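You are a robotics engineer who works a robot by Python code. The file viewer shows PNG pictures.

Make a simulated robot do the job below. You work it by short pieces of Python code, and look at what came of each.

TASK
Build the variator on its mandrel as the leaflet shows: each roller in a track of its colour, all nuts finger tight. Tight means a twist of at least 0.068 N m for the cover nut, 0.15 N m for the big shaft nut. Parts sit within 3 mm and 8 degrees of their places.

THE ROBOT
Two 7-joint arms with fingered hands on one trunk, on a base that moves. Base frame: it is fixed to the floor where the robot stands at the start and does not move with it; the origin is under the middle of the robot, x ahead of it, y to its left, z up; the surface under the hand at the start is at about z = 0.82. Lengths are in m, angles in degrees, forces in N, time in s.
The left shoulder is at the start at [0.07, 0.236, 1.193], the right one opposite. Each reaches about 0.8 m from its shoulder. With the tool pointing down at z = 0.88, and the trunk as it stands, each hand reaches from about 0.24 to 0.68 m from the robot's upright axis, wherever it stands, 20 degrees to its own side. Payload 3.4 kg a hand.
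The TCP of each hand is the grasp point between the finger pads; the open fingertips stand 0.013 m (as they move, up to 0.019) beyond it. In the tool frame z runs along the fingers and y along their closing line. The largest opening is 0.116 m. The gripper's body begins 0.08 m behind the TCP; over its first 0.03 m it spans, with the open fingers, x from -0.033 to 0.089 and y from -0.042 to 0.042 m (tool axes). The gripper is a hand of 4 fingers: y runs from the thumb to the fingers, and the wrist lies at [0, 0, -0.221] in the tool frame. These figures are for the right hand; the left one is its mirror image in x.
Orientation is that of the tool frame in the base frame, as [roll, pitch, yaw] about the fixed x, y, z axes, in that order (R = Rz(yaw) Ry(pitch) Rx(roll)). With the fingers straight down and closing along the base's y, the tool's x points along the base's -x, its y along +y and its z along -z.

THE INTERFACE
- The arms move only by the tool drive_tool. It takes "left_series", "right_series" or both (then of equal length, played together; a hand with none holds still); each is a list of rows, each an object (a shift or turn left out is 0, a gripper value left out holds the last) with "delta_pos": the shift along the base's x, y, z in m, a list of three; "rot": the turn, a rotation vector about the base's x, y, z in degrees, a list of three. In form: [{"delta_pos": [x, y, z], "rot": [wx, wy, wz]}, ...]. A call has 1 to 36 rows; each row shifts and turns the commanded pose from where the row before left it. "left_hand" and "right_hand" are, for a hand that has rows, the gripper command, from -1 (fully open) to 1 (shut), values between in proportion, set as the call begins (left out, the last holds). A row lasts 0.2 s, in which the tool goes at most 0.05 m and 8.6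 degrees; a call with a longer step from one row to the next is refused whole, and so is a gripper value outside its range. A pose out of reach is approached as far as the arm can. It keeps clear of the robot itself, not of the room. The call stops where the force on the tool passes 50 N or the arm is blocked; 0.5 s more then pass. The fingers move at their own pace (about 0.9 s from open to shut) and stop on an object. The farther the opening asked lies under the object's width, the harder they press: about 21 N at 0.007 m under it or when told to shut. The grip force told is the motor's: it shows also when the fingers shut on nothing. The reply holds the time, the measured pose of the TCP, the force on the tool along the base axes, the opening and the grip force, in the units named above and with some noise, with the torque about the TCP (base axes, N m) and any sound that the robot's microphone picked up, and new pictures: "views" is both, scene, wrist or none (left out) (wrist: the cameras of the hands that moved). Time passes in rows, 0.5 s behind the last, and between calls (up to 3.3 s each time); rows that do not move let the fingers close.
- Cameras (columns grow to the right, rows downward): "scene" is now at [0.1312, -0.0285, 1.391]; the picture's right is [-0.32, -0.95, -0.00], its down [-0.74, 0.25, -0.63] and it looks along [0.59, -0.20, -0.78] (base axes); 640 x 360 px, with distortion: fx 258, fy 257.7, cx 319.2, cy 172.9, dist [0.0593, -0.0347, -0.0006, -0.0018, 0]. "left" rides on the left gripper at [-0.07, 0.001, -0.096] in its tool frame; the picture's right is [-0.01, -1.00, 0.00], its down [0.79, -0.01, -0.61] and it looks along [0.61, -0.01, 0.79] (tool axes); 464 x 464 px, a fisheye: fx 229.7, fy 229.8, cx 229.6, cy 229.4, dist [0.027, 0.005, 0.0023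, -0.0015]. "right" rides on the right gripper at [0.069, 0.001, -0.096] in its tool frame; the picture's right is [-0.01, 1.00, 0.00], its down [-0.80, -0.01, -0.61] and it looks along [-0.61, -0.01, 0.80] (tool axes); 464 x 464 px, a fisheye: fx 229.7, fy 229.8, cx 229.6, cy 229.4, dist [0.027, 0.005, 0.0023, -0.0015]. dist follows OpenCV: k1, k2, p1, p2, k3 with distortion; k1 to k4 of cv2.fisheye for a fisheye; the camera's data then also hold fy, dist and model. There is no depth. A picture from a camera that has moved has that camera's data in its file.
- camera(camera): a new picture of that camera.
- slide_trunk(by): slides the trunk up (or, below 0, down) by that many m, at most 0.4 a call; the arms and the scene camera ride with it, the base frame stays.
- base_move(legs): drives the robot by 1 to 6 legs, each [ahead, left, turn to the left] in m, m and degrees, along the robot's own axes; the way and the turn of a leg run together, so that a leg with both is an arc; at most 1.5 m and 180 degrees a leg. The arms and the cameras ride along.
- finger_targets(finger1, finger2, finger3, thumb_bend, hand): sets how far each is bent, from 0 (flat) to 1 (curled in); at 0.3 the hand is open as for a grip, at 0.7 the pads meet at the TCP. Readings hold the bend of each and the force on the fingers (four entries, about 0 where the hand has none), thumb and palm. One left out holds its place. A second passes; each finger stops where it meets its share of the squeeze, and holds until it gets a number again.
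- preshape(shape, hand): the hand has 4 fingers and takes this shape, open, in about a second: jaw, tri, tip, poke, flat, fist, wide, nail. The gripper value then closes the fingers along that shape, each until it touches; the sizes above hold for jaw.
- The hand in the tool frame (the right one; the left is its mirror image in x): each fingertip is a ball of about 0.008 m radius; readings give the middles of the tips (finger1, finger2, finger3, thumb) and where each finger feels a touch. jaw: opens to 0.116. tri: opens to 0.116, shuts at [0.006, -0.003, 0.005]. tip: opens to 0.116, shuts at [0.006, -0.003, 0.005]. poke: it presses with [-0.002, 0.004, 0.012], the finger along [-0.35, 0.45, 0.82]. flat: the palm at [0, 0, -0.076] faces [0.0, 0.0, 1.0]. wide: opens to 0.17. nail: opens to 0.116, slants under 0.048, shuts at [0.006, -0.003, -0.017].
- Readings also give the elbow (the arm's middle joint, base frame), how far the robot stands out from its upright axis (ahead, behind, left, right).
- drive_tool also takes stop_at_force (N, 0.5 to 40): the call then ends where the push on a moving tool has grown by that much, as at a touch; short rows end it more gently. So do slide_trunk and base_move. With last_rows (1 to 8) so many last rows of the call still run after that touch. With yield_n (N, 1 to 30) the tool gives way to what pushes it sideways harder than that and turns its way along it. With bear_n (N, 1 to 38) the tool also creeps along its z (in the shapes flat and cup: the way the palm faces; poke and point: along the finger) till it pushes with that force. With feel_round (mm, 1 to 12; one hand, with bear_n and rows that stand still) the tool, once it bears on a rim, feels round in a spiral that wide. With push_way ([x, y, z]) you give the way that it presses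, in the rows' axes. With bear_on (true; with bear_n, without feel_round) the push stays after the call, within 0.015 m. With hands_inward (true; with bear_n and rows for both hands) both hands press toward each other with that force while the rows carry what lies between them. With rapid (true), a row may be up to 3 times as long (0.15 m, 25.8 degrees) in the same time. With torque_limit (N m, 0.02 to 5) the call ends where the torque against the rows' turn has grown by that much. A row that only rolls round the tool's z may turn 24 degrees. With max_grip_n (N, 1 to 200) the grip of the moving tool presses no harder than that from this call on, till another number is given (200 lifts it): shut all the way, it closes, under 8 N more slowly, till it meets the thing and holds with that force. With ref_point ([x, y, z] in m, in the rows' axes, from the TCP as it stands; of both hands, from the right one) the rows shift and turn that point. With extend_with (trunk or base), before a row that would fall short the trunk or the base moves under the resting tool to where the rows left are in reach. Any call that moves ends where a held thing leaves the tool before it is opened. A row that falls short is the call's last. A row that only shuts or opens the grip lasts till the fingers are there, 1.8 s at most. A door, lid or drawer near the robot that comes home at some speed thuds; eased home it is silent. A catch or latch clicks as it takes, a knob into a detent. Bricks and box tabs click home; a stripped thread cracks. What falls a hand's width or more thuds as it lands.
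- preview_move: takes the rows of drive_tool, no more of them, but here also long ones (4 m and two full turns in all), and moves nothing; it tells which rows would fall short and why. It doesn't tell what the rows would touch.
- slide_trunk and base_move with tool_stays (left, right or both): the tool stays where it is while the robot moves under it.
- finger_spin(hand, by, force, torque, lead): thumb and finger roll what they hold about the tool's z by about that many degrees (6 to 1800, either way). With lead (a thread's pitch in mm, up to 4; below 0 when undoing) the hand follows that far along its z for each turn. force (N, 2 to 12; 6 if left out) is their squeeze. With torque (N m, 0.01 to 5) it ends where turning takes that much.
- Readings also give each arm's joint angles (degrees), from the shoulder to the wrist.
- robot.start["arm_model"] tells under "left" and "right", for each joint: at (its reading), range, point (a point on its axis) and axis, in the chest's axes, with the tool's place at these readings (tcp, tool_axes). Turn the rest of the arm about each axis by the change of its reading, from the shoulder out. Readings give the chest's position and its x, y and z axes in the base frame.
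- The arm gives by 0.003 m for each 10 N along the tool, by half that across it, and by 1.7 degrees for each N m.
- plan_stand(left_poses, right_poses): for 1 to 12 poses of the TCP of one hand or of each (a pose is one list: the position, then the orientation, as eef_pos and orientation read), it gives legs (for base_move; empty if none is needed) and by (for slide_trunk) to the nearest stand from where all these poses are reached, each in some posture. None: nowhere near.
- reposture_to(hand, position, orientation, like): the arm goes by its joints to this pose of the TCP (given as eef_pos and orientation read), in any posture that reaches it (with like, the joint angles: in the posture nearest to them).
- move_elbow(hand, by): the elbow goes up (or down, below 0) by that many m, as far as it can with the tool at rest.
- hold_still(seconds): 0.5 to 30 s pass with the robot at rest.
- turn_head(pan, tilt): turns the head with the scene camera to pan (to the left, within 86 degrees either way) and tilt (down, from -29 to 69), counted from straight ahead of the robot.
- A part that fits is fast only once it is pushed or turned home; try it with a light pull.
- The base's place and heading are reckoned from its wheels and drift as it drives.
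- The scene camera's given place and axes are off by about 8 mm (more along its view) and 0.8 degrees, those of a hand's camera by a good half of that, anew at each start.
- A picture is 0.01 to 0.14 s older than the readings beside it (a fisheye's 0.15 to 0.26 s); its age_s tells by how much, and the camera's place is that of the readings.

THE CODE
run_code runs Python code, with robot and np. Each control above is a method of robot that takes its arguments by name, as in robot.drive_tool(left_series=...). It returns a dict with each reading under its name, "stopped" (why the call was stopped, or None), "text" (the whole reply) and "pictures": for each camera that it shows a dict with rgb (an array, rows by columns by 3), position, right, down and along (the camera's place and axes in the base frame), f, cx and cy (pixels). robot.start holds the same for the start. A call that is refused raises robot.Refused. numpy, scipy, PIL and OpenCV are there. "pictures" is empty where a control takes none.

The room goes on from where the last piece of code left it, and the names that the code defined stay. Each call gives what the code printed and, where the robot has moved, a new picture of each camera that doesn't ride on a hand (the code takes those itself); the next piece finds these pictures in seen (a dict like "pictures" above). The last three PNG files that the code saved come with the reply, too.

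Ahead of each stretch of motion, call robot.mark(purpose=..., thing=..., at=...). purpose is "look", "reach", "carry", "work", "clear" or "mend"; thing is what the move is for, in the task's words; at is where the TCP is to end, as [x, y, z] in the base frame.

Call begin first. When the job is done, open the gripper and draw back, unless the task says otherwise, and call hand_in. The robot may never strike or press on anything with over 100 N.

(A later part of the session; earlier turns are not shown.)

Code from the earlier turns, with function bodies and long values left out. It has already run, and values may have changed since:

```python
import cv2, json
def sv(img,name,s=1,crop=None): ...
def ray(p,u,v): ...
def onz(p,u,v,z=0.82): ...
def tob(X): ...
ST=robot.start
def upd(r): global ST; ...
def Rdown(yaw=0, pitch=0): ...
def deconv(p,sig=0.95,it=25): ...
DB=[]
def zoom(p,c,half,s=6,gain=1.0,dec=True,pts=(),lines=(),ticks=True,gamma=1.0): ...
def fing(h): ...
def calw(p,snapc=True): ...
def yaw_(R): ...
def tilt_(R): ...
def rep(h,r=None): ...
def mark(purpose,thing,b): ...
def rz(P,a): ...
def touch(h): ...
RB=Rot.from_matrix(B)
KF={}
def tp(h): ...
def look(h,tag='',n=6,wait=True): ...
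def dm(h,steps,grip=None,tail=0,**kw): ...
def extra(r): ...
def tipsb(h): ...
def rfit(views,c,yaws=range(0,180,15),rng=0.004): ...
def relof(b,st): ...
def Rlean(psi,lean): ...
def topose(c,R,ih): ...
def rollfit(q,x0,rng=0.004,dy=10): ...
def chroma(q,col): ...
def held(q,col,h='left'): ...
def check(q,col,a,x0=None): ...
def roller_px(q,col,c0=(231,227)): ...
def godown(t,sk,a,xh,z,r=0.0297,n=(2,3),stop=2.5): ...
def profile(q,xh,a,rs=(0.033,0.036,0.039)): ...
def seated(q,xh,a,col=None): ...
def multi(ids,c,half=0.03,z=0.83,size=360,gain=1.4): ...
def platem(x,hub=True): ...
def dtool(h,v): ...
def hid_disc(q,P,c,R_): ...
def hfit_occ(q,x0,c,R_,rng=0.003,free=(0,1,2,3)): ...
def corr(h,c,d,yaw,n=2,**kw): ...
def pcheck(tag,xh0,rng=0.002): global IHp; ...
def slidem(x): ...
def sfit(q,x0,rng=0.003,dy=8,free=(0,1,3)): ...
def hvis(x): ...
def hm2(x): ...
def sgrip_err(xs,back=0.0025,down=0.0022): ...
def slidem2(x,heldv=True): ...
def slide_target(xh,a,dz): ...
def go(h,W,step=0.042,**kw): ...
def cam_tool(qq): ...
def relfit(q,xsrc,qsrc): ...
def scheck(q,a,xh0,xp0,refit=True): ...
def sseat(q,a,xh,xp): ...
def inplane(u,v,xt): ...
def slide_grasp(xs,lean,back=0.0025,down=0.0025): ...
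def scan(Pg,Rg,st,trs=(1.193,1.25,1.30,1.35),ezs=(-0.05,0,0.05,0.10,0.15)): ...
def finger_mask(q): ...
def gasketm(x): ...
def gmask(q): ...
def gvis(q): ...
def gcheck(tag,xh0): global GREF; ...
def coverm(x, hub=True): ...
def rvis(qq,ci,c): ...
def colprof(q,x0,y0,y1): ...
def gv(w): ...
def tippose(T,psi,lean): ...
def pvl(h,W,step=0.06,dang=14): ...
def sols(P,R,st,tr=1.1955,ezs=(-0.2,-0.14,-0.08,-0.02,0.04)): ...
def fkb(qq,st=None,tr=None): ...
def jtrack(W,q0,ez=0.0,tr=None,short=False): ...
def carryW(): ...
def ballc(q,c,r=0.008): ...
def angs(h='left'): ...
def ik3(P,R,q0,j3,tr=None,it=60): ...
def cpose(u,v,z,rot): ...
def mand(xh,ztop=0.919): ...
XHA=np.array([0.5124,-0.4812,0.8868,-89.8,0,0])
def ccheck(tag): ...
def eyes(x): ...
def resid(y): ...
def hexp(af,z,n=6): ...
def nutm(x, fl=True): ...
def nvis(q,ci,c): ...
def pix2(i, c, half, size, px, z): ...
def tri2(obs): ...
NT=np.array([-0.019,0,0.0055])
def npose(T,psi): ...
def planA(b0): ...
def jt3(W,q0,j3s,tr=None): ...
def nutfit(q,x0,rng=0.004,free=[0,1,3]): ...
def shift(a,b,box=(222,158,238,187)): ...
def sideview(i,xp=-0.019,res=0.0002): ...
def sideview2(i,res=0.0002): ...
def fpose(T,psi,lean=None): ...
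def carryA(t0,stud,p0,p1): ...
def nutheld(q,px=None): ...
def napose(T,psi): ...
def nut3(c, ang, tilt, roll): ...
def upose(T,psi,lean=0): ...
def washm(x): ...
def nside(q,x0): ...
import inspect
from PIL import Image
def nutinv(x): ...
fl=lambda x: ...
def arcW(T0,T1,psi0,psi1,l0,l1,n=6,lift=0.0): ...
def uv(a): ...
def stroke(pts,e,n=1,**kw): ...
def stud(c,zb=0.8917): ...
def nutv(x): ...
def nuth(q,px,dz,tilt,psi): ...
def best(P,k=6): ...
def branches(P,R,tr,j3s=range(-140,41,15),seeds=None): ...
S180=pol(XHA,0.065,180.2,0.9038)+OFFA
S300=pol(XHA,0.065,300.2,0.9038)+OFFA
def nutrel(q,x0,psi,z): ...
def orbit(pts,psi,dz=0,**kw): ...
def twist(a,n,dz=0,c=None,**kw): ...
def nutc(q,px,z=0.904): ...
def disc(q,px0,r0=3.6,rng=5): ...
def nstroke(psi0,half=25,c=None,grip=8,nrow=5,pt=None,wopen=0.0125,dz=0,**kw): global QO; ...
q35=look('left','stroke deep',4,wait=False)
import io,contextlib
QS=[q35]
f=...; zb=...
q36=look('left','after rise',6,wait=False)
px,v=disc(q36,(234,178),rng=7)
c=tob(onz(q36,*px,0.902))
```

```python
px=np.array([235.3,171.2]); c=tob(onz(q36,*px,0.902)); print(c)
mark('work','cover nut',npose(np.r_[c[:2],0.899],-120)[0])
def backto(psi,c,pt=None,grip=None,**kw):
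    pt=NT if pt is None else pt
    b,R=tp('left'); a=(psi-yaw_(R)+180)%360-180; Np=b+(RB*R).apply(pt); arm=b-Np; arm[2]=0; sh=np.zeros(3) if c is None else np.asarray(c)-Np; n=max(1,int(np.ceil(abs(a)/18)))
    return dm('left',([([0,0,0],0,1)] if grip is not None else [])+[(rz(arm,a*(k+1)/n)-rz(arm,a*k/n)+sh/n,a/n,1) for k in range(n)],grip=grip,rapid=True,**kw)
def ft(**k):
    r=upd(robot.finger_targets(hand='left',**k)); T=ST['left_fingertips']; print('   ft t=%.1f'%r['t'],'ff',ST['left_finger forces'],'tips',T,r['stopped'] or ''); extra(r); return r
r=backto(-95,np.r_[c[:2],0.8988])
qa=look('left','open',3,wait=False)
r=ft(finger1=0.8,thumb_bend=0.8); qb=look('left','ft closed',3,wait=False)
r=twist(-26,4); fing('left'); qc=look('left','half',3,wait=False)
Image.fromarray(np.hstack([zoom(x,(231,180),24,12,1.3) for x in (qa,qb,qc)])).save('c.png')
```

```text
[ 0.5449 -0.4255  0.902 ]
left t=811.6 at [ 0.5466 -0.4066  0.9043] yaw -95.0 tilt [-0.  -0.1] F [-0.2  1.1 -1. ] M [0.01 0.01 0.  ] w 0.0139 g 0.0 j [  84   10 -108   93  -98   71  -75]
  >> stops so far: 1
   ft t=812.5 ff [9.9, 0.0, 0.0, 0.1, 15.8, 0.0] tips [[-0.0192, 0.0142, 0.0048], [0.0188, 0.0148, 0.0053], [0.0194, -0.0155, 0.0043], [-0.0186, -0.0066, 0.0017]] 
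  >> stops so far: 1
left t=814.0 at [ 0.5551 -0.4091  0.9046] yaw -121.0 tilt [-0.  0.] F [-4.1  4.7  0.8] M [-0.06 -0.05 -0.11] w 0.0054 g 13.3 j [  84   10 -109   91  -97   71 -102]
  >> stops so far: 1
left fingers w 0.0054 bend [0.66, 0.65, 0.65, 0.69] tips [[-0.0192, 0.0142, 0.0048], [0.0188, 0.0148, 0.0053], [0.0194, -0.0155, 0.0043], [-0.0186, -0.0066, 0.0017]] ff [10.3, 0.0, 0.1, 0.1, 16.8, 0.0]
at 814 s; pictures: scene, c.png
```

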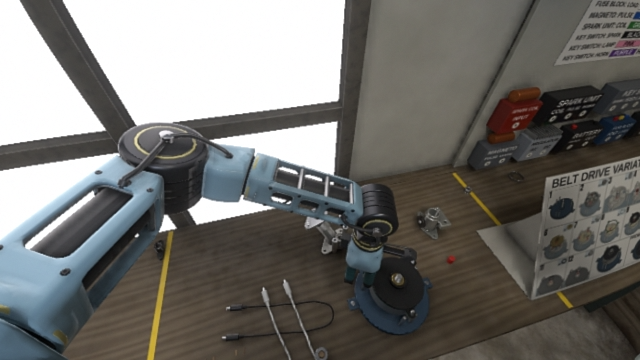

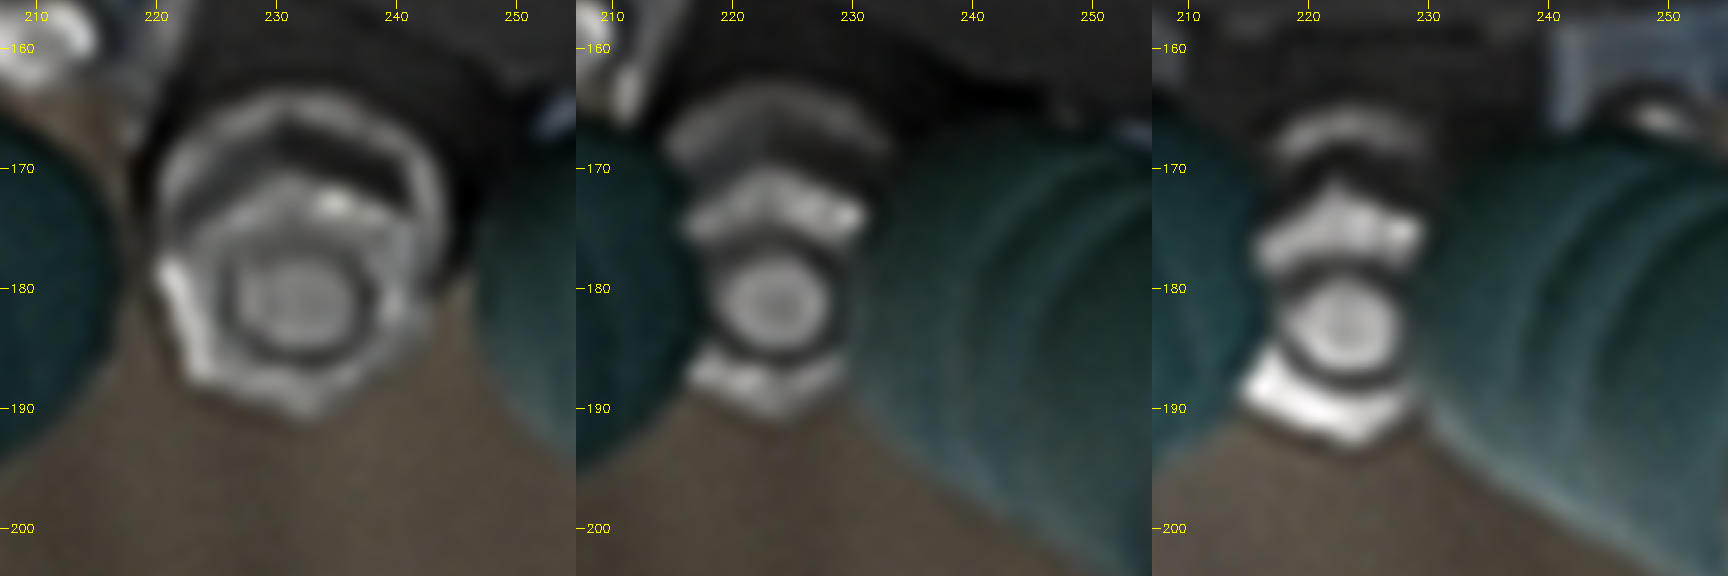

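```python
def quiet(fn,*a,**k):
    with contextlib.redirect_stdout(io.StringIO()): return fn(*a,**k)
def gap(): T=ST['left_fingertips']; return (T[0][1]-T[3][1])*500
def line(tag):
    T=ST['left_fingertips']; F=ST['left_finger forces']; b,R=tp('left'); Fb=tob(ST['left_contact_force']); M=tob(ST['left_moment']); arm=(RB*R).apply(NT); Mz=M[2]-np.cross(arm,Fb)[2]
    print(tag,'t %.1f'%ST['t'],'z %.4f'%(b[2]-0.0047),'ff %.1f %.1f'%(F[0],F[4]),'y %.1f %.1f z %.1f %.1f'%(T[0][1]*1e3,T[3][1]*1e3,T[0][2]*1e3,T[3][2]*1e3),'F',np.round(Fb,1),'Mz@nut %.3f'%Mz,ST['stopped'] or '')
def fstroke(psi0,c,half=26,gmax=10,bends=(0.8,0.8),nrow=4,wopen=0.0125,**kw):
    global QO
    r=quiet(backto,psi0+half,c,grip=gv(wopen),max_grip_n=gmax)
    if r['stopped']: line('back'); return r
    QO=look('left','open',3,wait=False)
    r=quiet(ft,finger1=bends[0],thumb_bend=bends[1]); line('  shut')
    r=quiet(twist,-2*half,nrow,rapid=True,**kw); line('  turn'); return r
r=quiet(twist,-26,2,rapid=True); line('turn')
C1=np.array([0.5449,-0.4250,0.8988]); QS=[]
for k in range(2):
    r=fstroke(-120,C1); QS+=[QO,look('left','stroke',3,wait=False)]
    if r['stopped'] or gap()<9.5: break
Image.fromarray(np.hstack([zoom(x,(231,180),22,10,1.3) for x in QS])).save('c.png')
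```

```text
turn t 815.6 z 0.9009 ff 0.0 0.0 y 11.3 6.3 z 4.4 -4.4 F [ 0.7 -1.7 -1.5] Mz@nut -0.014 stopped in row 2 (left hand): the held thing left the tool; the commanded pose is now the measured one
  shut t 819.2 z 0.8995 ff 2.2 8.3 y 11.0 -2.3 z 5.2 1.2 F [-2.   1.7  6. ] Mz@nut 0.010 
  turn t 820.6 z 0.8995 ff 3.8 7.8 y 6.9 -3.7 z 2.8 2.0 F [1.2 4.2 6.4] Mz@nut 0.034
at 821 s; pictures: scene, c.png
```

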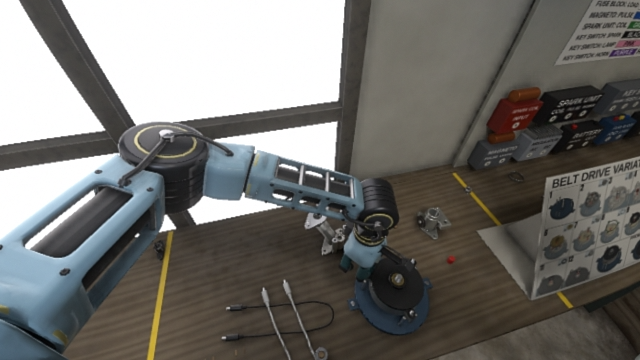

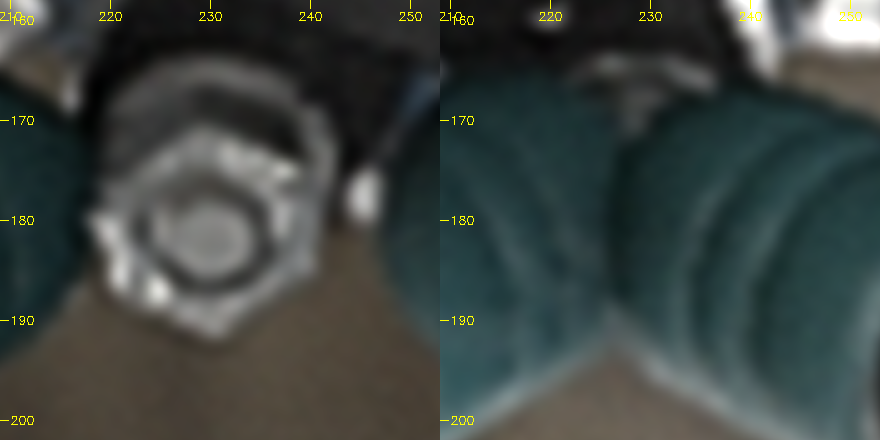

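```python
fing('left'); angs(); touch('left'); print(tipsb('left')); rep('left')
for p in DB[-40:]:
    s_=p['st']
    if p['cam']=='left' and s_.get('left_touch') and any(t is not None for t in s_['left_touch']):
        T=np.array(s_['left_fingertips']); z=s_['left_eef_pos'][2]
        print(p['id'],p['tag'],'tcp z %.4f'%z,[(np.round(T[i]*1e3,1).tolist(),np.round((np.array(s_['left_touch'][i])-T[i])*1e3,1).tolist()) for i in range(4) if s_['left_touch'][i] is not None],s_['left_finger forces'][0],s_['left_finger forces'][4],s_['left_contact_force'][2])
sv(QS[-1]['rgb'],'a.png',2)
```

```text
left fingers w 0.0 bend [0.71, 0.66, 0.65, 0.77] tips [[-0.0186, 0.0069, 0.0028], [0.0185, 0.0139, 0.0049], [0.0194, -0.0155, 0.0043], [-0.0189, -0.0037, 0.002]] ff [3.8, 0.0, 0.0, 0.1, 7.8, 0.1]
contact offsets (bench), angle under equator, place [([-0.1, 0.9, -4.5], 79.1, [0.5484, -0.429, 0.8987]), ([2.3, 1.4, -7.6], 70.8, [0.5446, -0.4198, 0.8963])]
touch [[-0.0182, 0.0061, 0.0073], None, None, [-0.0162, -0.0036, 0.0096]] meanF None
[[ 0.5486 -0.4298  0.9032]
 [ 0.5832 -0.4148  0.9008]
 [ 0.5674 -0.3899  0.9013]
 [ 0.5424 -0.4212  0.9039]]
left t=820.6 at [ 0.5601 -0.4136  0.9058] yaw -145.8 tilt [-0.2 -0.4] F [1.2 4.2 6.4] M [-0.06  0.1  -0.02] w 0.0000 g 5.7 j [  84   10 -108   90  -96   70 -129]
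294 nutA lifted deep tcp z 0.8511 [([19.0, 11.3, 4.4], [-0.2, -7.1, 0.0]), ([18.2, -11.2, 5.1], [0.4, 6.0, 0.4])] 0.1 0.0 0.2
295 tips on bench tcp z 0.8463 [([18.9, 13.7, 3.8], [5.5, 1.5, 6.7]), ([19.3, -13.3, 3.9], [4.7, -1.2, 6.5])] 0.0 0.1 5.3
296 nutA closed deep tcp z 0.8464 [([18.1, 11.1, 4.6], [3.0, -3.3, 3.9]), ([19.1, -10.6, 5.1], [1.4, 3.4, 3.4])] 0.1 0.1 5.9
297 nutA lifted deep 2 tcp z 0.8572 [([18.1, 11.1, 4.6], [0.7, -6.4, 0.5]), ([18.4, -11.7, 5.8], [0.8, 6.5, -1.0])] 0.1 0.1 0.0
298 nutA carry 1 tcp z 0.9332 [([18.1, 11.1, 4.6], [0.7, -6.7, 0.2]), ([18.4, -11.7, 5.8], [0.3, 6.3, -1.1])] 0.0 0.1 -0.4
299 nutA over stud60 tcp z 0.9491 [([18.1, 11.1, 4.6], [1.1, -5.8, -0.6]), ([18.4, -11.7, 5.8], [0.2, 6.9, -1.6])] 0.0 0.0 -0.3
300 nutA low over stud60 tcp z 0.9323 [([18.1, 11.1, 4.6], [0.4, -5.9, 0.4]), ([18.4, -11.7, 5.8], [0.7, 6.4, -0.9])] 0.0 0.1 -0.1
301 nutA on stud60 tcp z 0.9218 [([18.1, 11.1, 4.6], [-0.1, -5.9, 0.2]), ([19.7, -9.5, 5.0], [-0.1, 4.9, 0.4])] 0.0 0.0 1.0
302 nutA on stud60 b tcp z 0.9218 [([18.1, 11.1, 4.6], [-0.1, -5.9, 0.2]), ([19.7, -9.5, 5.0], [-0.1, 4.9, 0.4])] 0.0 0.0 1.0
304 nutA left on stud tcp z 0.9230 [([18.8, 5.5, 3.1], [2.5, -1.5, 5.3]), ([19.0, -5.0, 2.8], [0.1, 1.7, 5.4])] 0.0 0.0 2.4
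308 spin test tcp z 0.9070 [([-18.9, 16.3, 4.2], [0.2, -5.1, -0.1]), ([-18.1, -5.6, 5.0], [-1.0, 5.4, -0.6])] 4.6 4.8 0.0
309 centred nutA tcp z 0.9073 [([-19.4, -14.0, 3.6], [3.3, 7.2, 1.8])] 0.1 0.6 -0.4
310 half stroke tcp z 0.9078 [([-18.6, 14.1, 4.3], [1.9, -7.4, 2.1])] 0.4 0.1 -0.5
311 pinched on stud tcp z 0.9070 [([-18.8, 13.3, 4.5], [1.8, -6.5, 1.3]), ([-19.2, -10.4, 4.4], [2.3, 5.0, 1.8])] 2.5 3.9 0.8
312 twisted 20 tcp z 0.9073 [([-18.3, 12.4, 4.4], [0.9, -6.6, 0.9]), ([-18.8, -10.1, 3.5], [0.3, 5.7, 2.3])] 2.2 3.1 0.9
313 pinched 8N tcp z 0.9062 [([-18.8, 10.7, 4.3], [-0.2, -5.5, 0.0]), ([-19.3, -11.0, 4.1], [2.0, 6.4, -0.3])] 6.5 6.6 -0.6
314 twisted 45 tcp z 0.9076 [([-19.1, 10.4, 4.4], [-0.2, -6.6, 0.1]), ([-18.7, -10.7, 5.2], [1.4, 5.4, 0.1])] 6.4 8.2 0.5
315 stroke tcp z 0.9062 [([-19.5, 7.9, 4.4], [1.2, -4.0, 0.3]), ([-18.6, -11.5, 4.5], [-0.3, 5.8, 0.4])] 5.3 6.3 0.0
316 stroke tcp z 0.9079 [([-19.4, 3.9, 1.5], [0.9, -3.4, 5.3]), ([-18.6, -7.9, 2.9], [0.7, 1.8, 5.3])] 2.8 4.0 3.6
317 stroke tcp z 0.9067 [([-19.3, 10.0, 5.7], [0.9, -5.3, 0.5]), ([-18.7, -10.8, 4.0], [0.6, 4.7, 1.9])] 7.0 8.1 0.7
319 ref tcp z 0.9067 [([-19.3, 10.0, 5.7], [0.9, -5.3, 0.5]), ([-18.7, -10.8, 4.0], [0.6, 4.7, 1.9])] 7.0 8.1 0.7
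321 stroke deep tcp z 0.9032 [([-19.0, 10.9, 5.0], [0.0, -5.9, 0.5]), ([-18.6, -11.7, 4.7], [0.0, 6.2, 0.3])] 5.2 5.0 1.1
323 stroke tcp z 0.9046 [([-19.5, 10.3, 3.8], [1.2, -6.1, 0.2]), ([-19.3, -12.1, 3.6], [0.6, 5.9, 0.7])] 5.7 6.5 0.8
325 stroke tcp z 0.9031 [([-19.4, 9.7, 4.2], [-0.1, -6.2, 0.9]), ([-18.9, -10.6, 5.3], [0.8, 4.4, -0.1])] 8.2 8.3 -0.2
326 open tcp z 0.9046 [([-19.1, -14.2, 4.8], [2.3, 7.2, 0.8])] 0.0 0.4 -0.7
330 ft closed tcp z 0.9035 [([-19.2, 14.2, 4.8], [1.2, -4.6, -0.5]), ([-18.6, -6.6, 1.7], [0.6, 5.1, 0.6])] 9.9 15.8 0.3
331 half tcp z 0.9035 [([-19.2, 14.2, 4.8], [-0.3, -4.9, 0.1]), ([-18.6, -6.6, 1.7], [0.8, 5.9, -0.9])] 10.3 16.8 0.8
333 stroke tcp z 0.9060 [([-18.6, 6.9, 2.8], [0.4, -0.8, 4.5]), ([-18.9, -3.7, 2.0], [2.7, 0.1, 7.6])] 3.8 7.8 6.4
at 821 s; pictures: a.png
```

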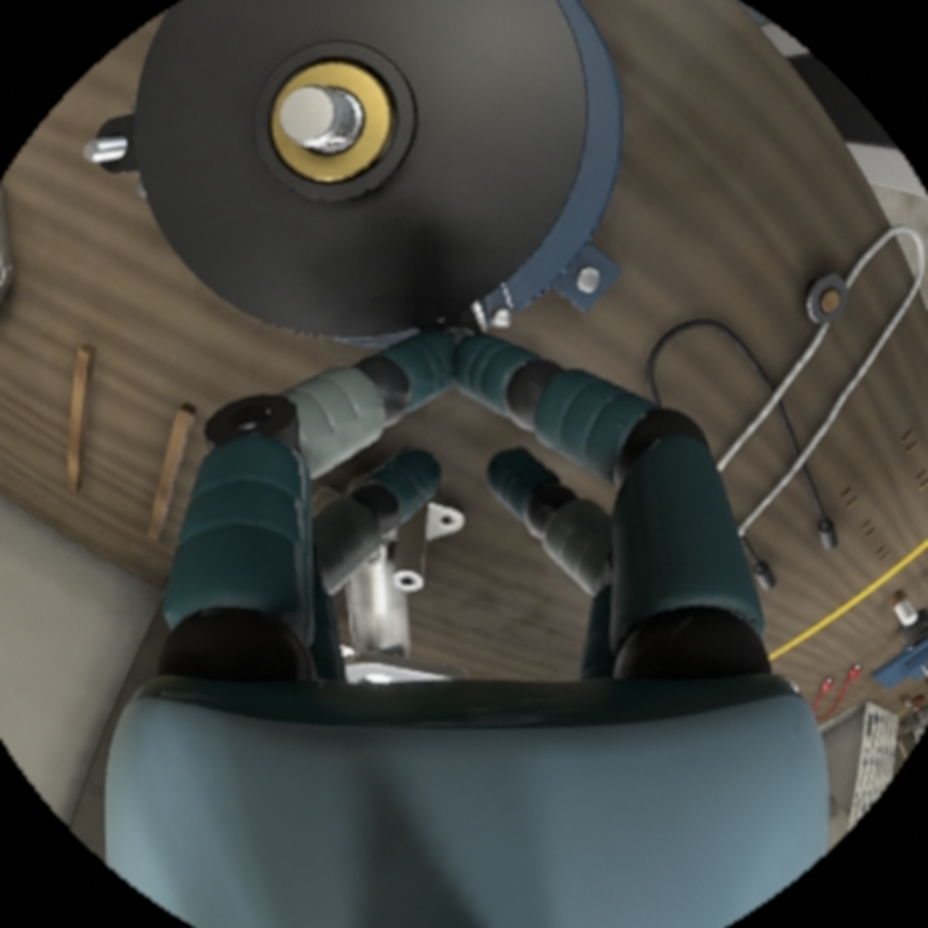

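```python
ids=[p['id'] for p in DB[-32:] if p['cam']=='left' and p['tag'] in('open','tips beside nutA','centred nutA','after rise','half stroke')]; print(ids)
ims=[]
for i in ids:
    qq=calw(DB[i]); p0=(235,171) if DB[i]['tag']=='after rise' else (231.5,180.5); px,v=disc(qq,p0,rng=3)
    A=deconv(qq,0.85,12)['rgbf'].mean(2).astype(np.float32); ys=px[1]+np.arange(-24,16,0.25); prof=np.mean([cv2.remap(A,np.full((1,len(ys)),px[0]+dx,np.float32),ys[None].astype(np.float32),cv2.INTER_CUBIC)[0] for dx in (-1.5,0,1.5)],0)
    g=np.gradient(prof); k=np.argmax(g*((ys-px[1]>-21)&(ys-px[1]<-15))); o=tob(qq['position'])
    c=tob(onz(qq,*px,0.903)); fr=ray(qq,px[0],ys[k]); dirn=np.r_[(o-c)[:2]/np.linalg.norm((o-c)[:2]),0]; rd=tob(fr); tt=((c+0.0064*dirn-o)@dirn)/(rd@dirn)
    print(i,DB[i]['tag'],np.round(px,1),'flange edge %.2f'%(ys[k]-px[1]),'-> flange z %.4f'%(o+tt*rd)[2])
    ims.append(zoom(qq,px+[0,-4],17,11,1.4))
ims=[cv2.resize(x,(374,374)) for x in ims]+[np.zeros((374,374,3),np.uint8)]*10
Image.fromarray(np.vstack([np.hstack(ims[:5]),np.hstack(ims[5:10])])).save('c.png')
```

```text
[307, 309, 310, 320, 322, 324, 326, 328, 329, 332]
307 tips beside nutA [230.6 179.3] flange edge -17.25 -> flange z 0.8955
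309 centred nutA [233.  181.1] flange edge -17.25 -> flange z 0.8953
310 half stroke [229.3 179.6] flange edge -16.75 -> flange z 0.8959
320 open [231.  180.6] flange edge -17.50 -> flange z 0.8955
322 open [233.5 181.4] flange edge -17.50 -> flange z 0.8954
324 open [233.4 180.6] flange edge -17.50 -> flange z 0.8958
326 open [234.  180.1] flange edge -18.00 -> flange z 0.8946
328 after rise [235.5 171.4] flange edge -17.25 -> flange z 0.8945
329 open [231.8 181.4] flange edge -17.50 -> flange z 0.8955
332 open [230.  181.9] flange edge -18.00 -> flange z 0.8949
at 821 s; pictures: c.png
```

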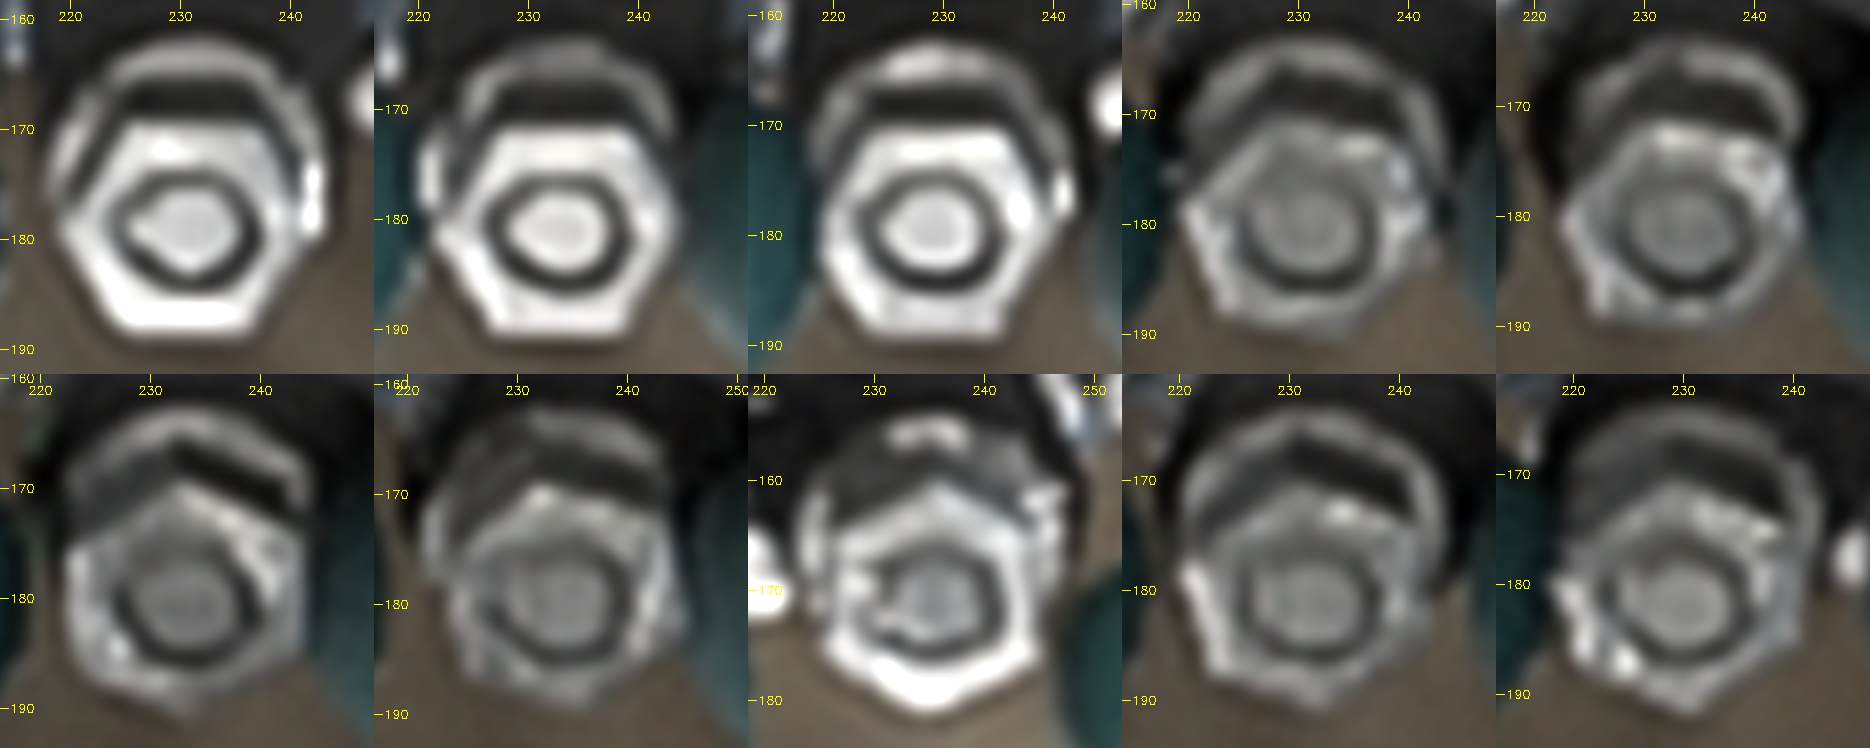

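```python
mark('work','cover nut',npose(C1,-120)[0])
r=dm('left',[([0,0,0],0,1)],grip=gv(0.019),max_grip_n=10); KF.clear()
r=ft(finger2=0.0,finger3=0.0,thumb_bend=0.0)
q37=look('left','one finger',4,wait=False); px,v=disc(q37,(231,180),rng=5); c=tob(onz(q37,*px,0.903)); print(px,c); rep('left'); print(tipsb('left'))
sv(q37['rgb'],'a.png',2)
```

```text
left t=822.1 at [ 0.5601 -0.4136  0.9058] yaw -145.8 tilt [-0.2 -0.4] F [ 0.3 -1.   0.4] M [ 0.01  0.02 -0.02] w 0.0169 g 0.1 j [  84   10 -108   90  -96   70 -129]
  >> stops so far: 1
   ft t=823.6 ff [0.2, 0.0, 0.0, 0.0, 0.0, 0.1] tips [[-0.0193, 0.0131, 0.003], [0.0192, 0.0409, 0.0071], [0.0186, -0.0419, 0.007], [-0.0198, -0.0571, 0.0052]] 
  >> stops so far: 1
[230.9 181.6] [ 0.5453 -0.4262  0.903 ]
left t=823.6 at [ 0.561  -0.4149  0.9035] yaw -145.7 tilt [-0.1 -0.5] F [0.3 0.6 0.6] M [ 0.01 -0.02  0.02] w 0.0555 g 0.1 j [  84   10 -108   90  -96   70 -129]
[[ 0.5524 -0.4367  0.9007]
 [ 0.5999 -0.438   0.8965]
 [ 0.5527 -0.3699  0.8962]
 [ 0.5124 -0.379   0.8982]]
at 824 s; pictures: scene, a.png
```

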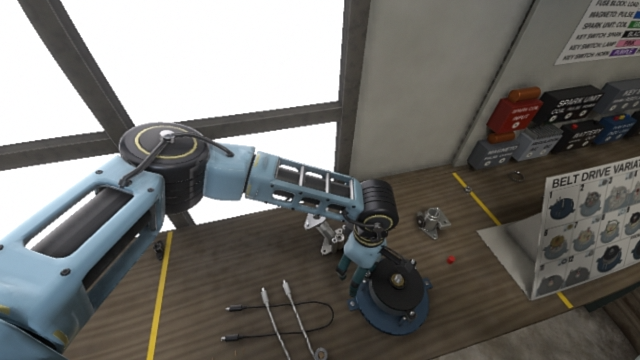

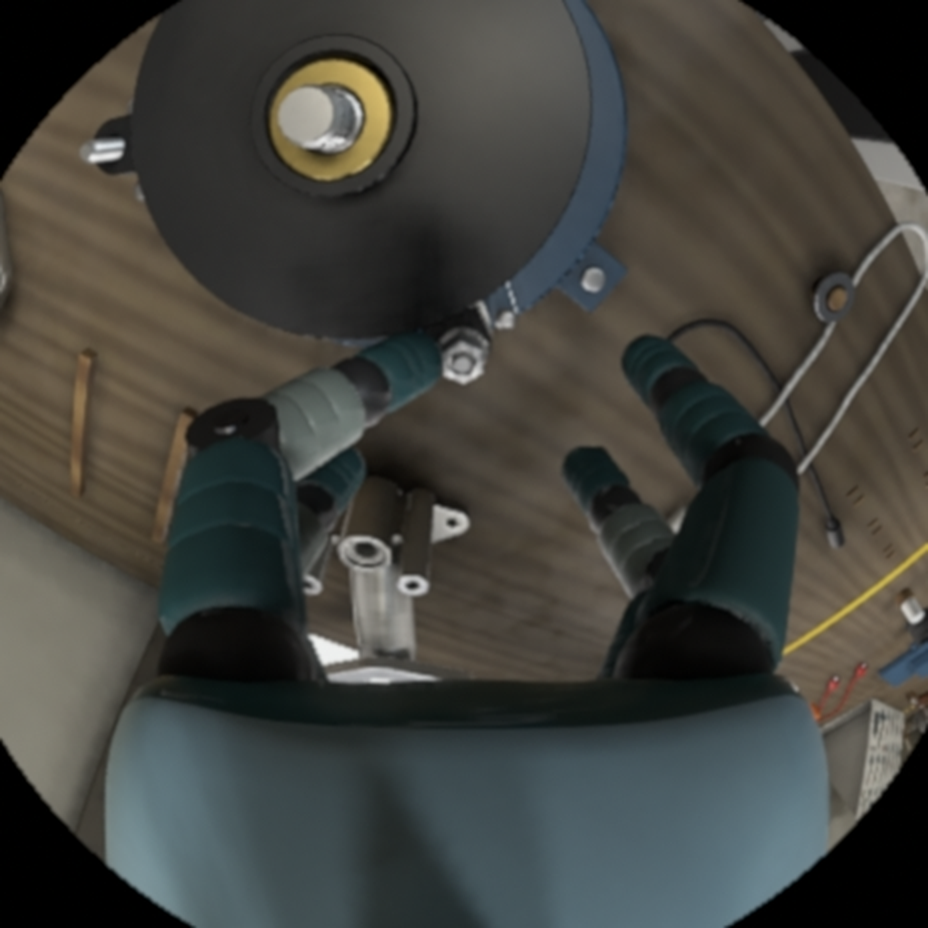

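```python
r=ft(finger1=0.62,finger2=0.0,finger3=0.0,thumb_bend=0.0); print(ST['left_bend']); print(tipsb('left'))
```

```text
ft t=825.1 ff [0.0, 0.0, 0.0, 0.0, 0.0, 0.0] tips [[-0.019, 0.0187, 0.0048], [0.0186, 0.0685, 0.0011], [0.0191, -0.0702, 0.0018], [-0.0194, -0.089, -0.0083]] 
  >> stops so far: 1
[0.62, 0.27, 0.26, 0.04]
[[ 0.5558 -0.4411  0.899 ]
 [ 0.615  -0.461   0.9027]
 [ 0.5372 -0.3462  0.9012]
 [ 0.4948 -0.3523  0.9115]]
at 825 s; pictures: scene
```

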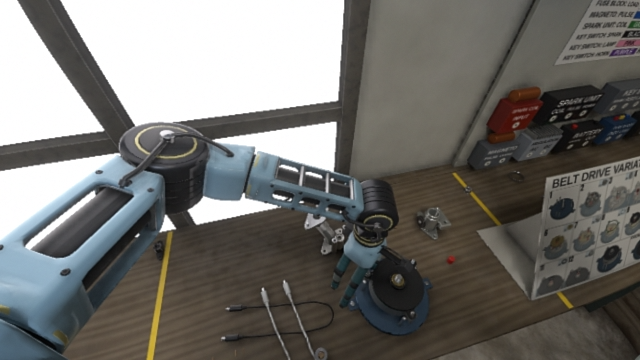

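```python
r=upd(robot.hold_still(seconds=0.5)); fing('left'); KF.clear(); print(tipsb('left'))
q38=look('left','one finger 2',4,wait=False); px,v=disc(q38,(231,181),rng=3); c=tob(onz(q38,*px,0.903)); print(px,c); rep('left')
b,R=tp('left'); print('nut in tool',(RB*R).inv().apply(c-b))
T=np.array(ST['left_fingertips']); PV=np.array([-0.019,0.001,0.0047]); OB={'shaft':np.r_[XHA[:2],0.9207],'s180':S180,'s300':S300}
for psi in range(-140,81,20):
    R=Rdown(psi); P=topose(np.r_[c[:2],0.8985],R,PV); tt=P+(RB*R).apply(T)
    print(psi,'r',np.round(np.linalg.norm(tt[:,:2]-XHA[:2],axis=1),3),'z',np.round(tt[:,2],3),'min dist',{k:round(float(np.linalg.norm(tt-o,axis=1).min()),3) for k,o in OB.items()})
sv(q38['rgb'],'a.png',2)
```

```text
left fingers w 0.0981 bend [0.62, 0.19, 0.16, 0.0] tips [[-0.019, 0.0187, 0.0048], [0.0187, 0.0759, -0.0029], [0.0186, -0.0789, -0.0029], [-0.0181, -0.0918, -0.0117]] ff [0.0, 0.1, 0.1, 0.0, 0.1, 0.0]
[[ 0.556  -0.441   0.899 ]
 [ 0.6194 -0.4669  0.9067]
 [ 0.532  -0.3391  0.9059]
 [ 0.4944 -0.3491  0.9148]]
[230.6 181.4] [ 0.5454 -0.4263  0.903 ]
left t=825.6 at [ 0.5611 -0.4148  0.9035] yaw -145.7 tilt [-0.1 -0.5] F [ 0.4  1.5 -0.2] M [-0.01  0.02  0.01] w 0.0981 g 0.0 j [  84   10 -108   90  -96   70 -129]
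nut in tool [-0.0195  0.0006  0.0007]
-140 r [0.061 0.112 0.141 0.129] z [0.898 0.906 0.906 0.915] min dist {'shaft': 0.065, 's180': 0.115, 's300': 0.097}
-120 r [0.067 0.127 0.129 0.112] z [0.898 0.906 0.906 0.915] min dist {'shaft': 0.07, 's180': 0.103, 's300': 0.102}
-100 r [0.072 0.138 0.113 0.093] z [0.898 0.906 0.906 0.915] min dist {'shaft': 0.076, 's180': 0.072, 's300': 0.108}
-80 r [0.077 0.145 0.094 0.071] z [0.898 0.906 0.906 0.915] min dist {'shaft': 0.071, 's180': 0.04, 's300': 0.114}
-60 r [0.08  0.148 0.073 0.049] z [0.898 0.906 0.906 0.915] min dist {'shaft': 0.049, 's180': 0.021, 's300': 0.105}
-40 r [0.082 0.146 0.05  0.031] z [0.898 0.906 0.906 0.915] min dist {'shaft': 0.032, 's180': 0.023, 's300': 0.074}
-20 r [0.082 0.14  0.031 0.032] z [0.898 0.906 0.906 0.915] min dist {'shaft': 0.032, 's180': 0.035, 's300': 0.043}
0 r [0.08  0.13  0.025 0.05 ] z [0.898 0.906 0.906 0.915] min dist {'shaft': 0.029, 's180': 0.064, 's300': 0.02}
20 r [0.076 0.116 0.041 0.072] z [0.898 0.906 0.906 0.915] min dist {'shaft': 0.044, 's180': 0.095, 's300': 0.024}
40 r [0.072 0.098 0.063 0.093] z [0.898 0.906 0.906 0.915] min dist {'shaft': 0.065, 's180': 0.089, 's300': 0.032}
60 r [0.066 0.078 0.085 0.113] z [0.898 0.906 0.906 0.915] min dist {'shaft': 0.07, 's180': 0.06, 's300': 0.062}
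80 r [0.06  0.056 0.105 0.13 ] z [0.898 0.906 0.906 0.915] min dist {'shaft': 0.058, 's180': 0.034, 's300': 0.092}
at 826 s; pictures: scene, a.png
```

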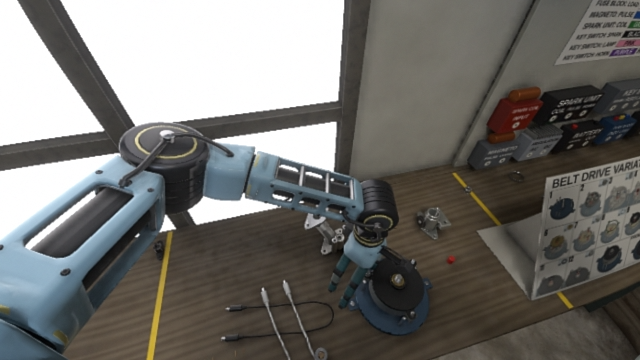

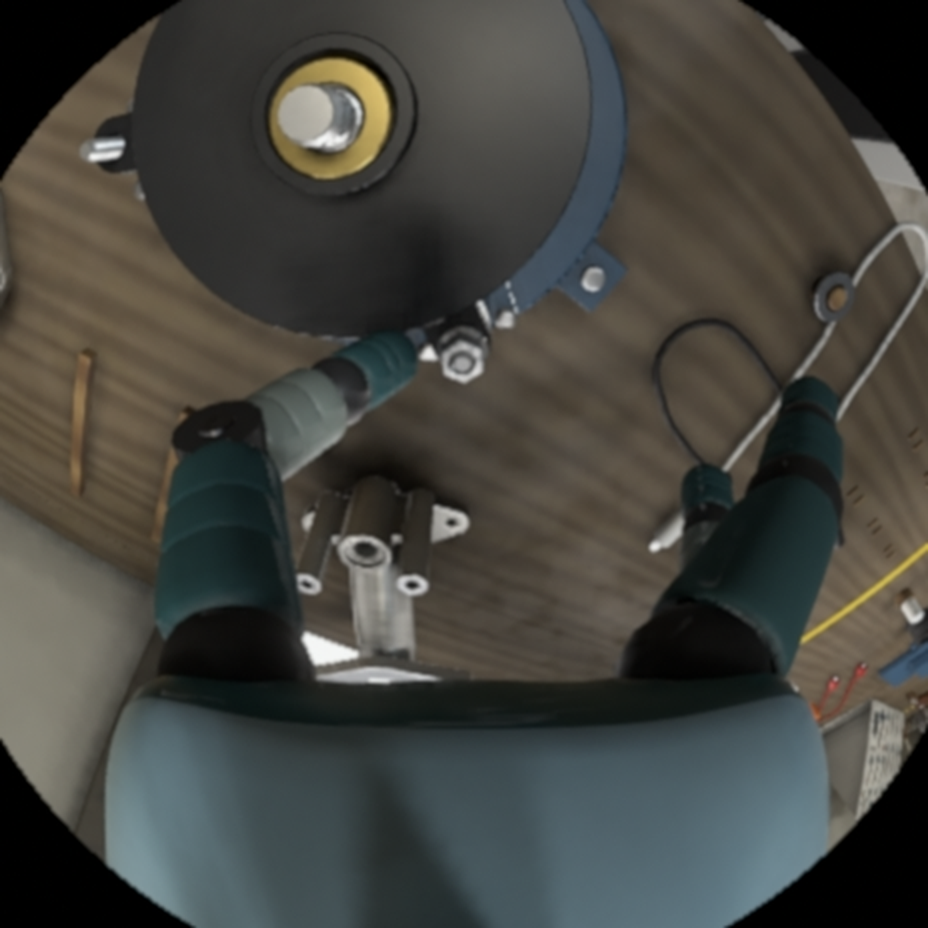

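```python
PV=np.array([-0.019,0.005,0.0047]); C1=np.array([0.5450,-0.4252,0.8990])
def sweep(psi1,c,n,pv_=None,ease=True,dz=0,**kw):
    """turn about the tool point pv_, which is led to c, from the present yaw to psi1 (the long way if psi1 is that far off)"""
    pv_=PV if pv_ is None else pv_; b,R=tp('left'); Np=b+(RB*R).apply(pv_); arm=b-Np; arm[2]=0; a=psi1 if kw.pop('by',False) else psi1-yaw_(R); sh=np.zeros(3) if c is None else np.asarray(c)-Np; sh[2]+=dz
    w=np.ones(n); 
    if ease and n>3: w[0]=0.5; w[-1]=0.5
    s=np.r_[0,np.cumsum(w)/w.sum()]; g=np.minimum(1,s*(3 if c is not None else 1))
    tl=-np.r_[tilt_(R),0]*0
    return dm('left',[(rz(arm,a*s[k+1])-rz(arm,a*s[k])+sh*(g[k+1]-g[k]),a*(s[k+1]-s[k]),1) for k in range(n)],**kw)
r=ft(finger1=0.60)
if max(ST['left_bend'][1:])<0.06:
    r=sweep(75,C1,27,stop_at_force=4); fing('left')
    q39=look('left','swept back',4,wait=False); px,v=disc(q39,(222,181),rng=5); c=tob(onz(q39,*px,0.903)); b,R=tp('left'); print(px,c,'nut in tool',(RB*R).inv().apply(c-b))
    sv(q39['rgb'],'a.png',2); Image.fromarray(zoom(q39,(222,180),24,14,1.3)).save('c.png')
```

```text
ft t=827.1 ff [0.0, 0.1, 0.0, 0.0, 0.0, 0.1] tips [[-0.0185, 0.0217, 0.0048], [0.0186, 0.0851, -0.0066], [0.0189, -0.0909, -0.0093], [-0.0181, -0.0918, -0.0117]] 
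  >> stops so far: 1
at 827 s; pictures: scene
```

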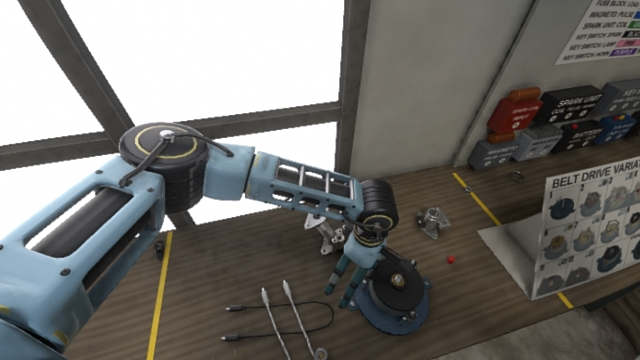

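```python
r=sweep(75,C1,27,stop_at_force=4); fing('left')
q39=look('left','swept back',4,wait=False); px,v=disc(q39,(222,181),rng=5); c=tob(onz(q39,*px,0.903)); b,R=tp('left'); print(px,c,'nut in tool',(RB*R).inv().apply(c-b))
sv(q39['rgb'],'a.png',2); Image.fromarray(zoom(q39,(222,180),24,14,1.3)).save('c.png')
```

```text
left t=833.1 at [ 0.5449 -0.4449  0.9035] yaw 75.0 tilt [-0.2  0.4] F [ 0.5  0.2 -1.5] M [ 0.02  0.01 -0.01] w 0.1003 g 0.0 j [  74    4  -98   82 -104   80   90]
  >> stops so far: 1
left fingers w 0.1003 bend [0.6, 0.0, 0.0, 0.0] tips [[-0.0185, 0.0217, 0.0048], [0.0193, 0.0922, -0.0111], [0.0178, -0.0942, -0.0138], [-0.0181, -0.0918, -0.0117]] ff [0.1, 0.0, 0.0, 0.1, 0.0, 0.1]
[224.4 177.4] [ 0.5477 -0.4231  0.903 ] nut in tool [-0.0212  0.0037  0.0016]
at 833 s; pictures: scene, a.png, c.png
```

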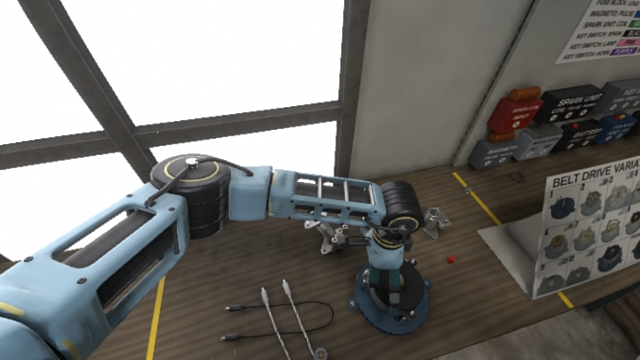

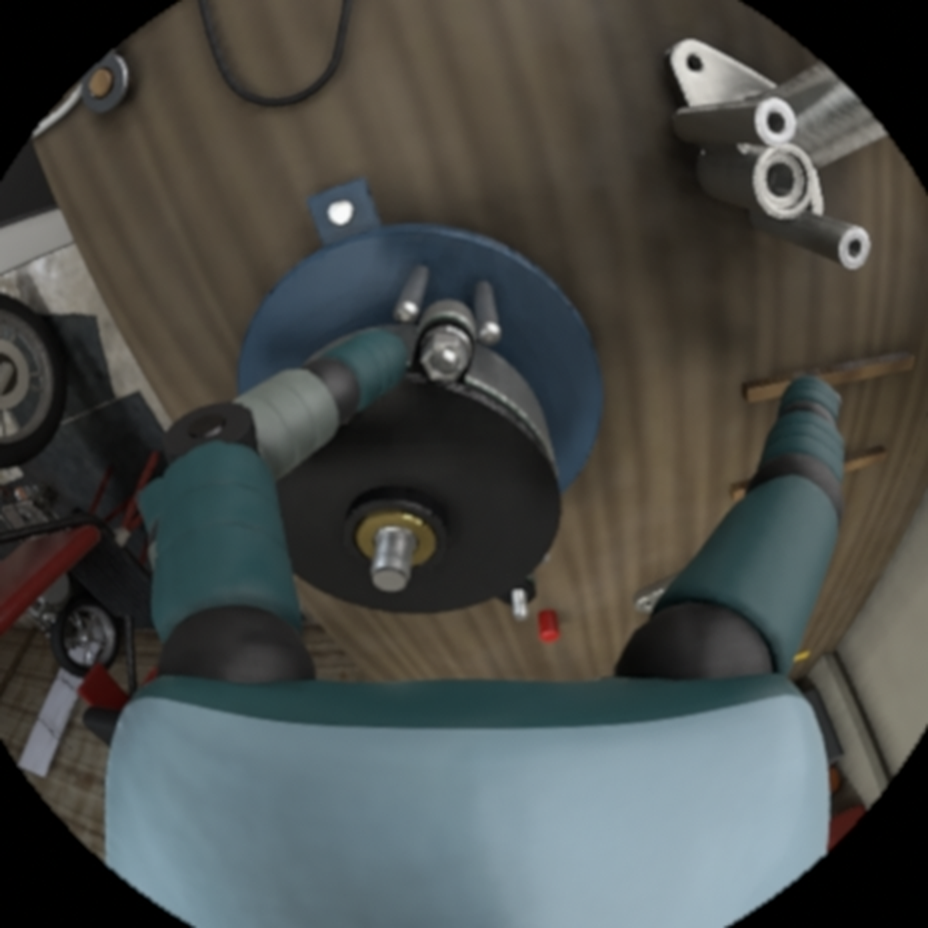

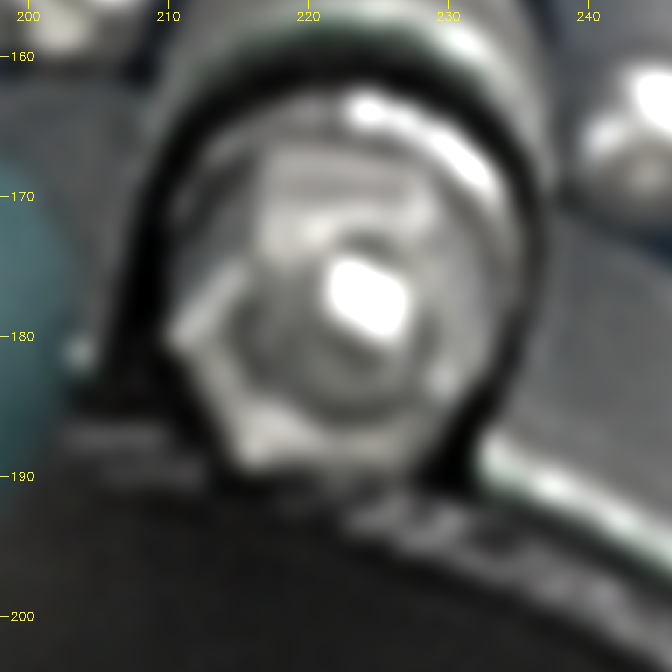

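```python
r=ft(finger1=0.71); angs(); qa=look('left','one finger on',3,wait=False)
r=sweep(-105,None,9,by=True,rapid=True); line('half'); angs(); qb=look('left','one finger half',3,wait=False)
Image.fromarray(np.hstack([zoom(x,(222,180),24,12,1.3) for x in (q39,qa,qb)])).save('c.png')
```

```text
ft t=834.1 ff [1.5, 0.0, 0.1, 0.0, 0.1, 0.1] tips [[-0.0188, 0.0161, 0.0062], [0.0193, 0.0922, -0.0111], [0.0178, -0.0942, -0.0138], [-0.0181, -0.0918, -0.0117]] 
  >> stops so far: 1
contact offsets (bench), angle under equator, place [([5.6, -2.1, -0.2], 1.5, [0.5407, -0.4243, 0.8983])]
left t=836.5 at [ 0.5268 -0.4197  0.9044] yaw -30.0 tilt [0.6 0.3] F [-0.5  3.2  0.1] M [0.   0.   0.07] w 0.0951 g 1.0 j [  80    7 -104   92 -101   75   -8]
  >> stops so far: 1
half t 836.5 z 0.8997 ff 2.8 0.0 y 16.1 -91.8 z 6.2 -11.7 F [-0.5  3.2  0.1] Mz@nut 0.022 
contact offsets (bench), angle under equator, place [([-2.1, -5.4, 0.5], -4.5, [0.5491, -0.4205, 0.8989])]
at 837 s; pictures: scene, c.png
```

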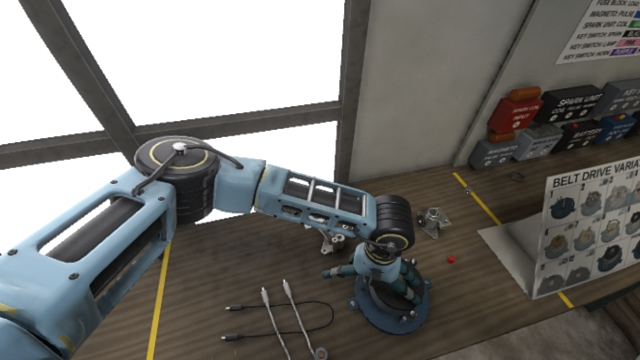

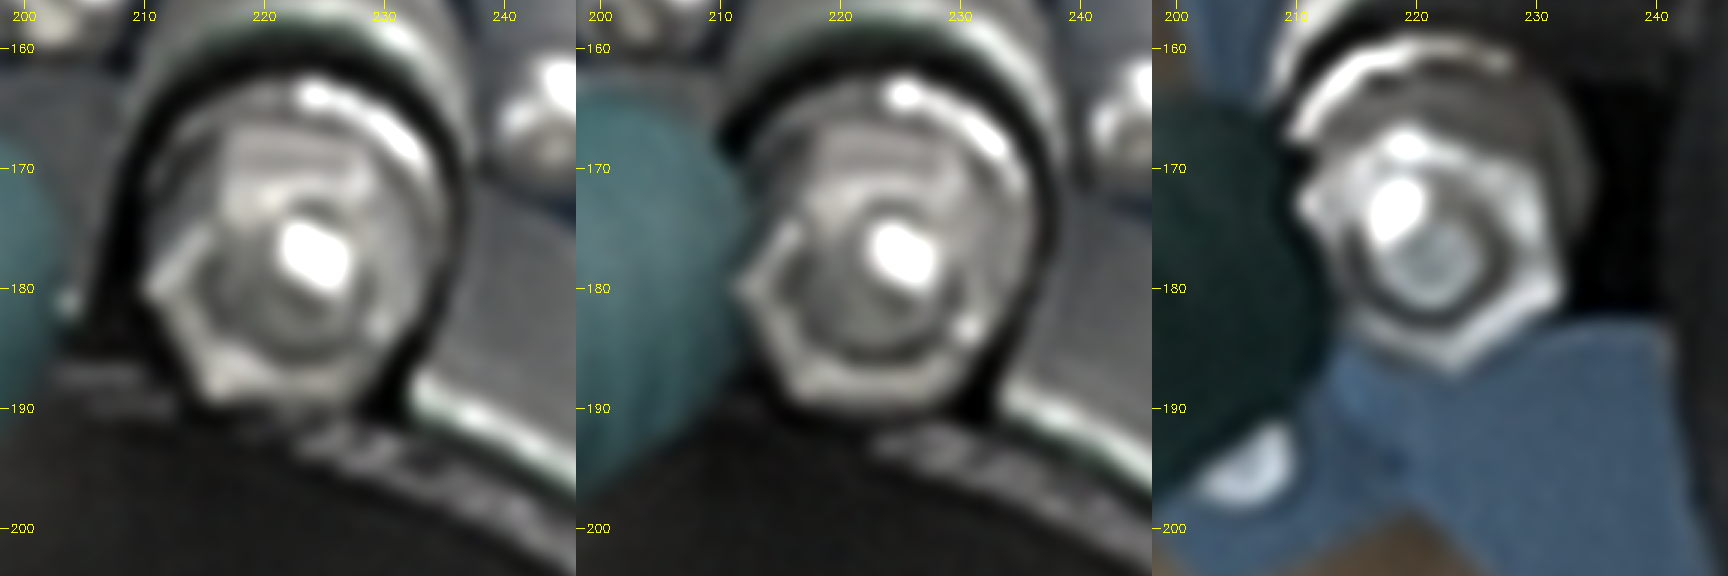

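```python
r=ft(finger1=0.78); angs(); qa=look('left','one finger on',3,wait=False)
r=sweep(-30,None,3,by=True,rapid=True); line('30'); angs(); qc=look('left','one finger 30',3,wait=False)
Image.fromarray(np.hstack([zoom(x,(222,178),24,12,1.3) for x in (qb,qa,qc)])).save('c.png')
```

```text
ft t=837.6 ff [3.3, 0.0, 0.0, 0.0, 0.0, 0.1] tips [[-0.0188, 0.0161, 0.0062], [0.0193, 0.0922, -0.0111], [0.0178, -0.0942, -0.0138], [-0.0181, -0.0918, -0.0117]] 
  >> stops so far: 1
contact offsets (bench), angle under equator, place [([-2.5, -5.4, 0.0], -0.4, [0.5472, -0.4202, 0.8983])]
left t=838.9 at [ 0.5304 -0.4105  0.9042] yaw -60.3 tilt [0.6 0. ] F [1.  3.9 0.1] M [0.01 0.   0.07] w 0.0937 g 1.4 j [  82    9 -106   94 -100   74  -37]
  >> stops so far: 1
30 t 838.9 z 0.8995 ff 2.9 0.0 y 15.5 -91.8 z 5.6 -11.7 F [1.  3.9 0.1] Mz@nut 0.018 
contact offsets (bench), angle under equator, place [([-4.8, -4.8, -0.7], 5.5, [0.5482, -0.4236, 0.8982])]
at 839 s; pictures: scene, c.png
```

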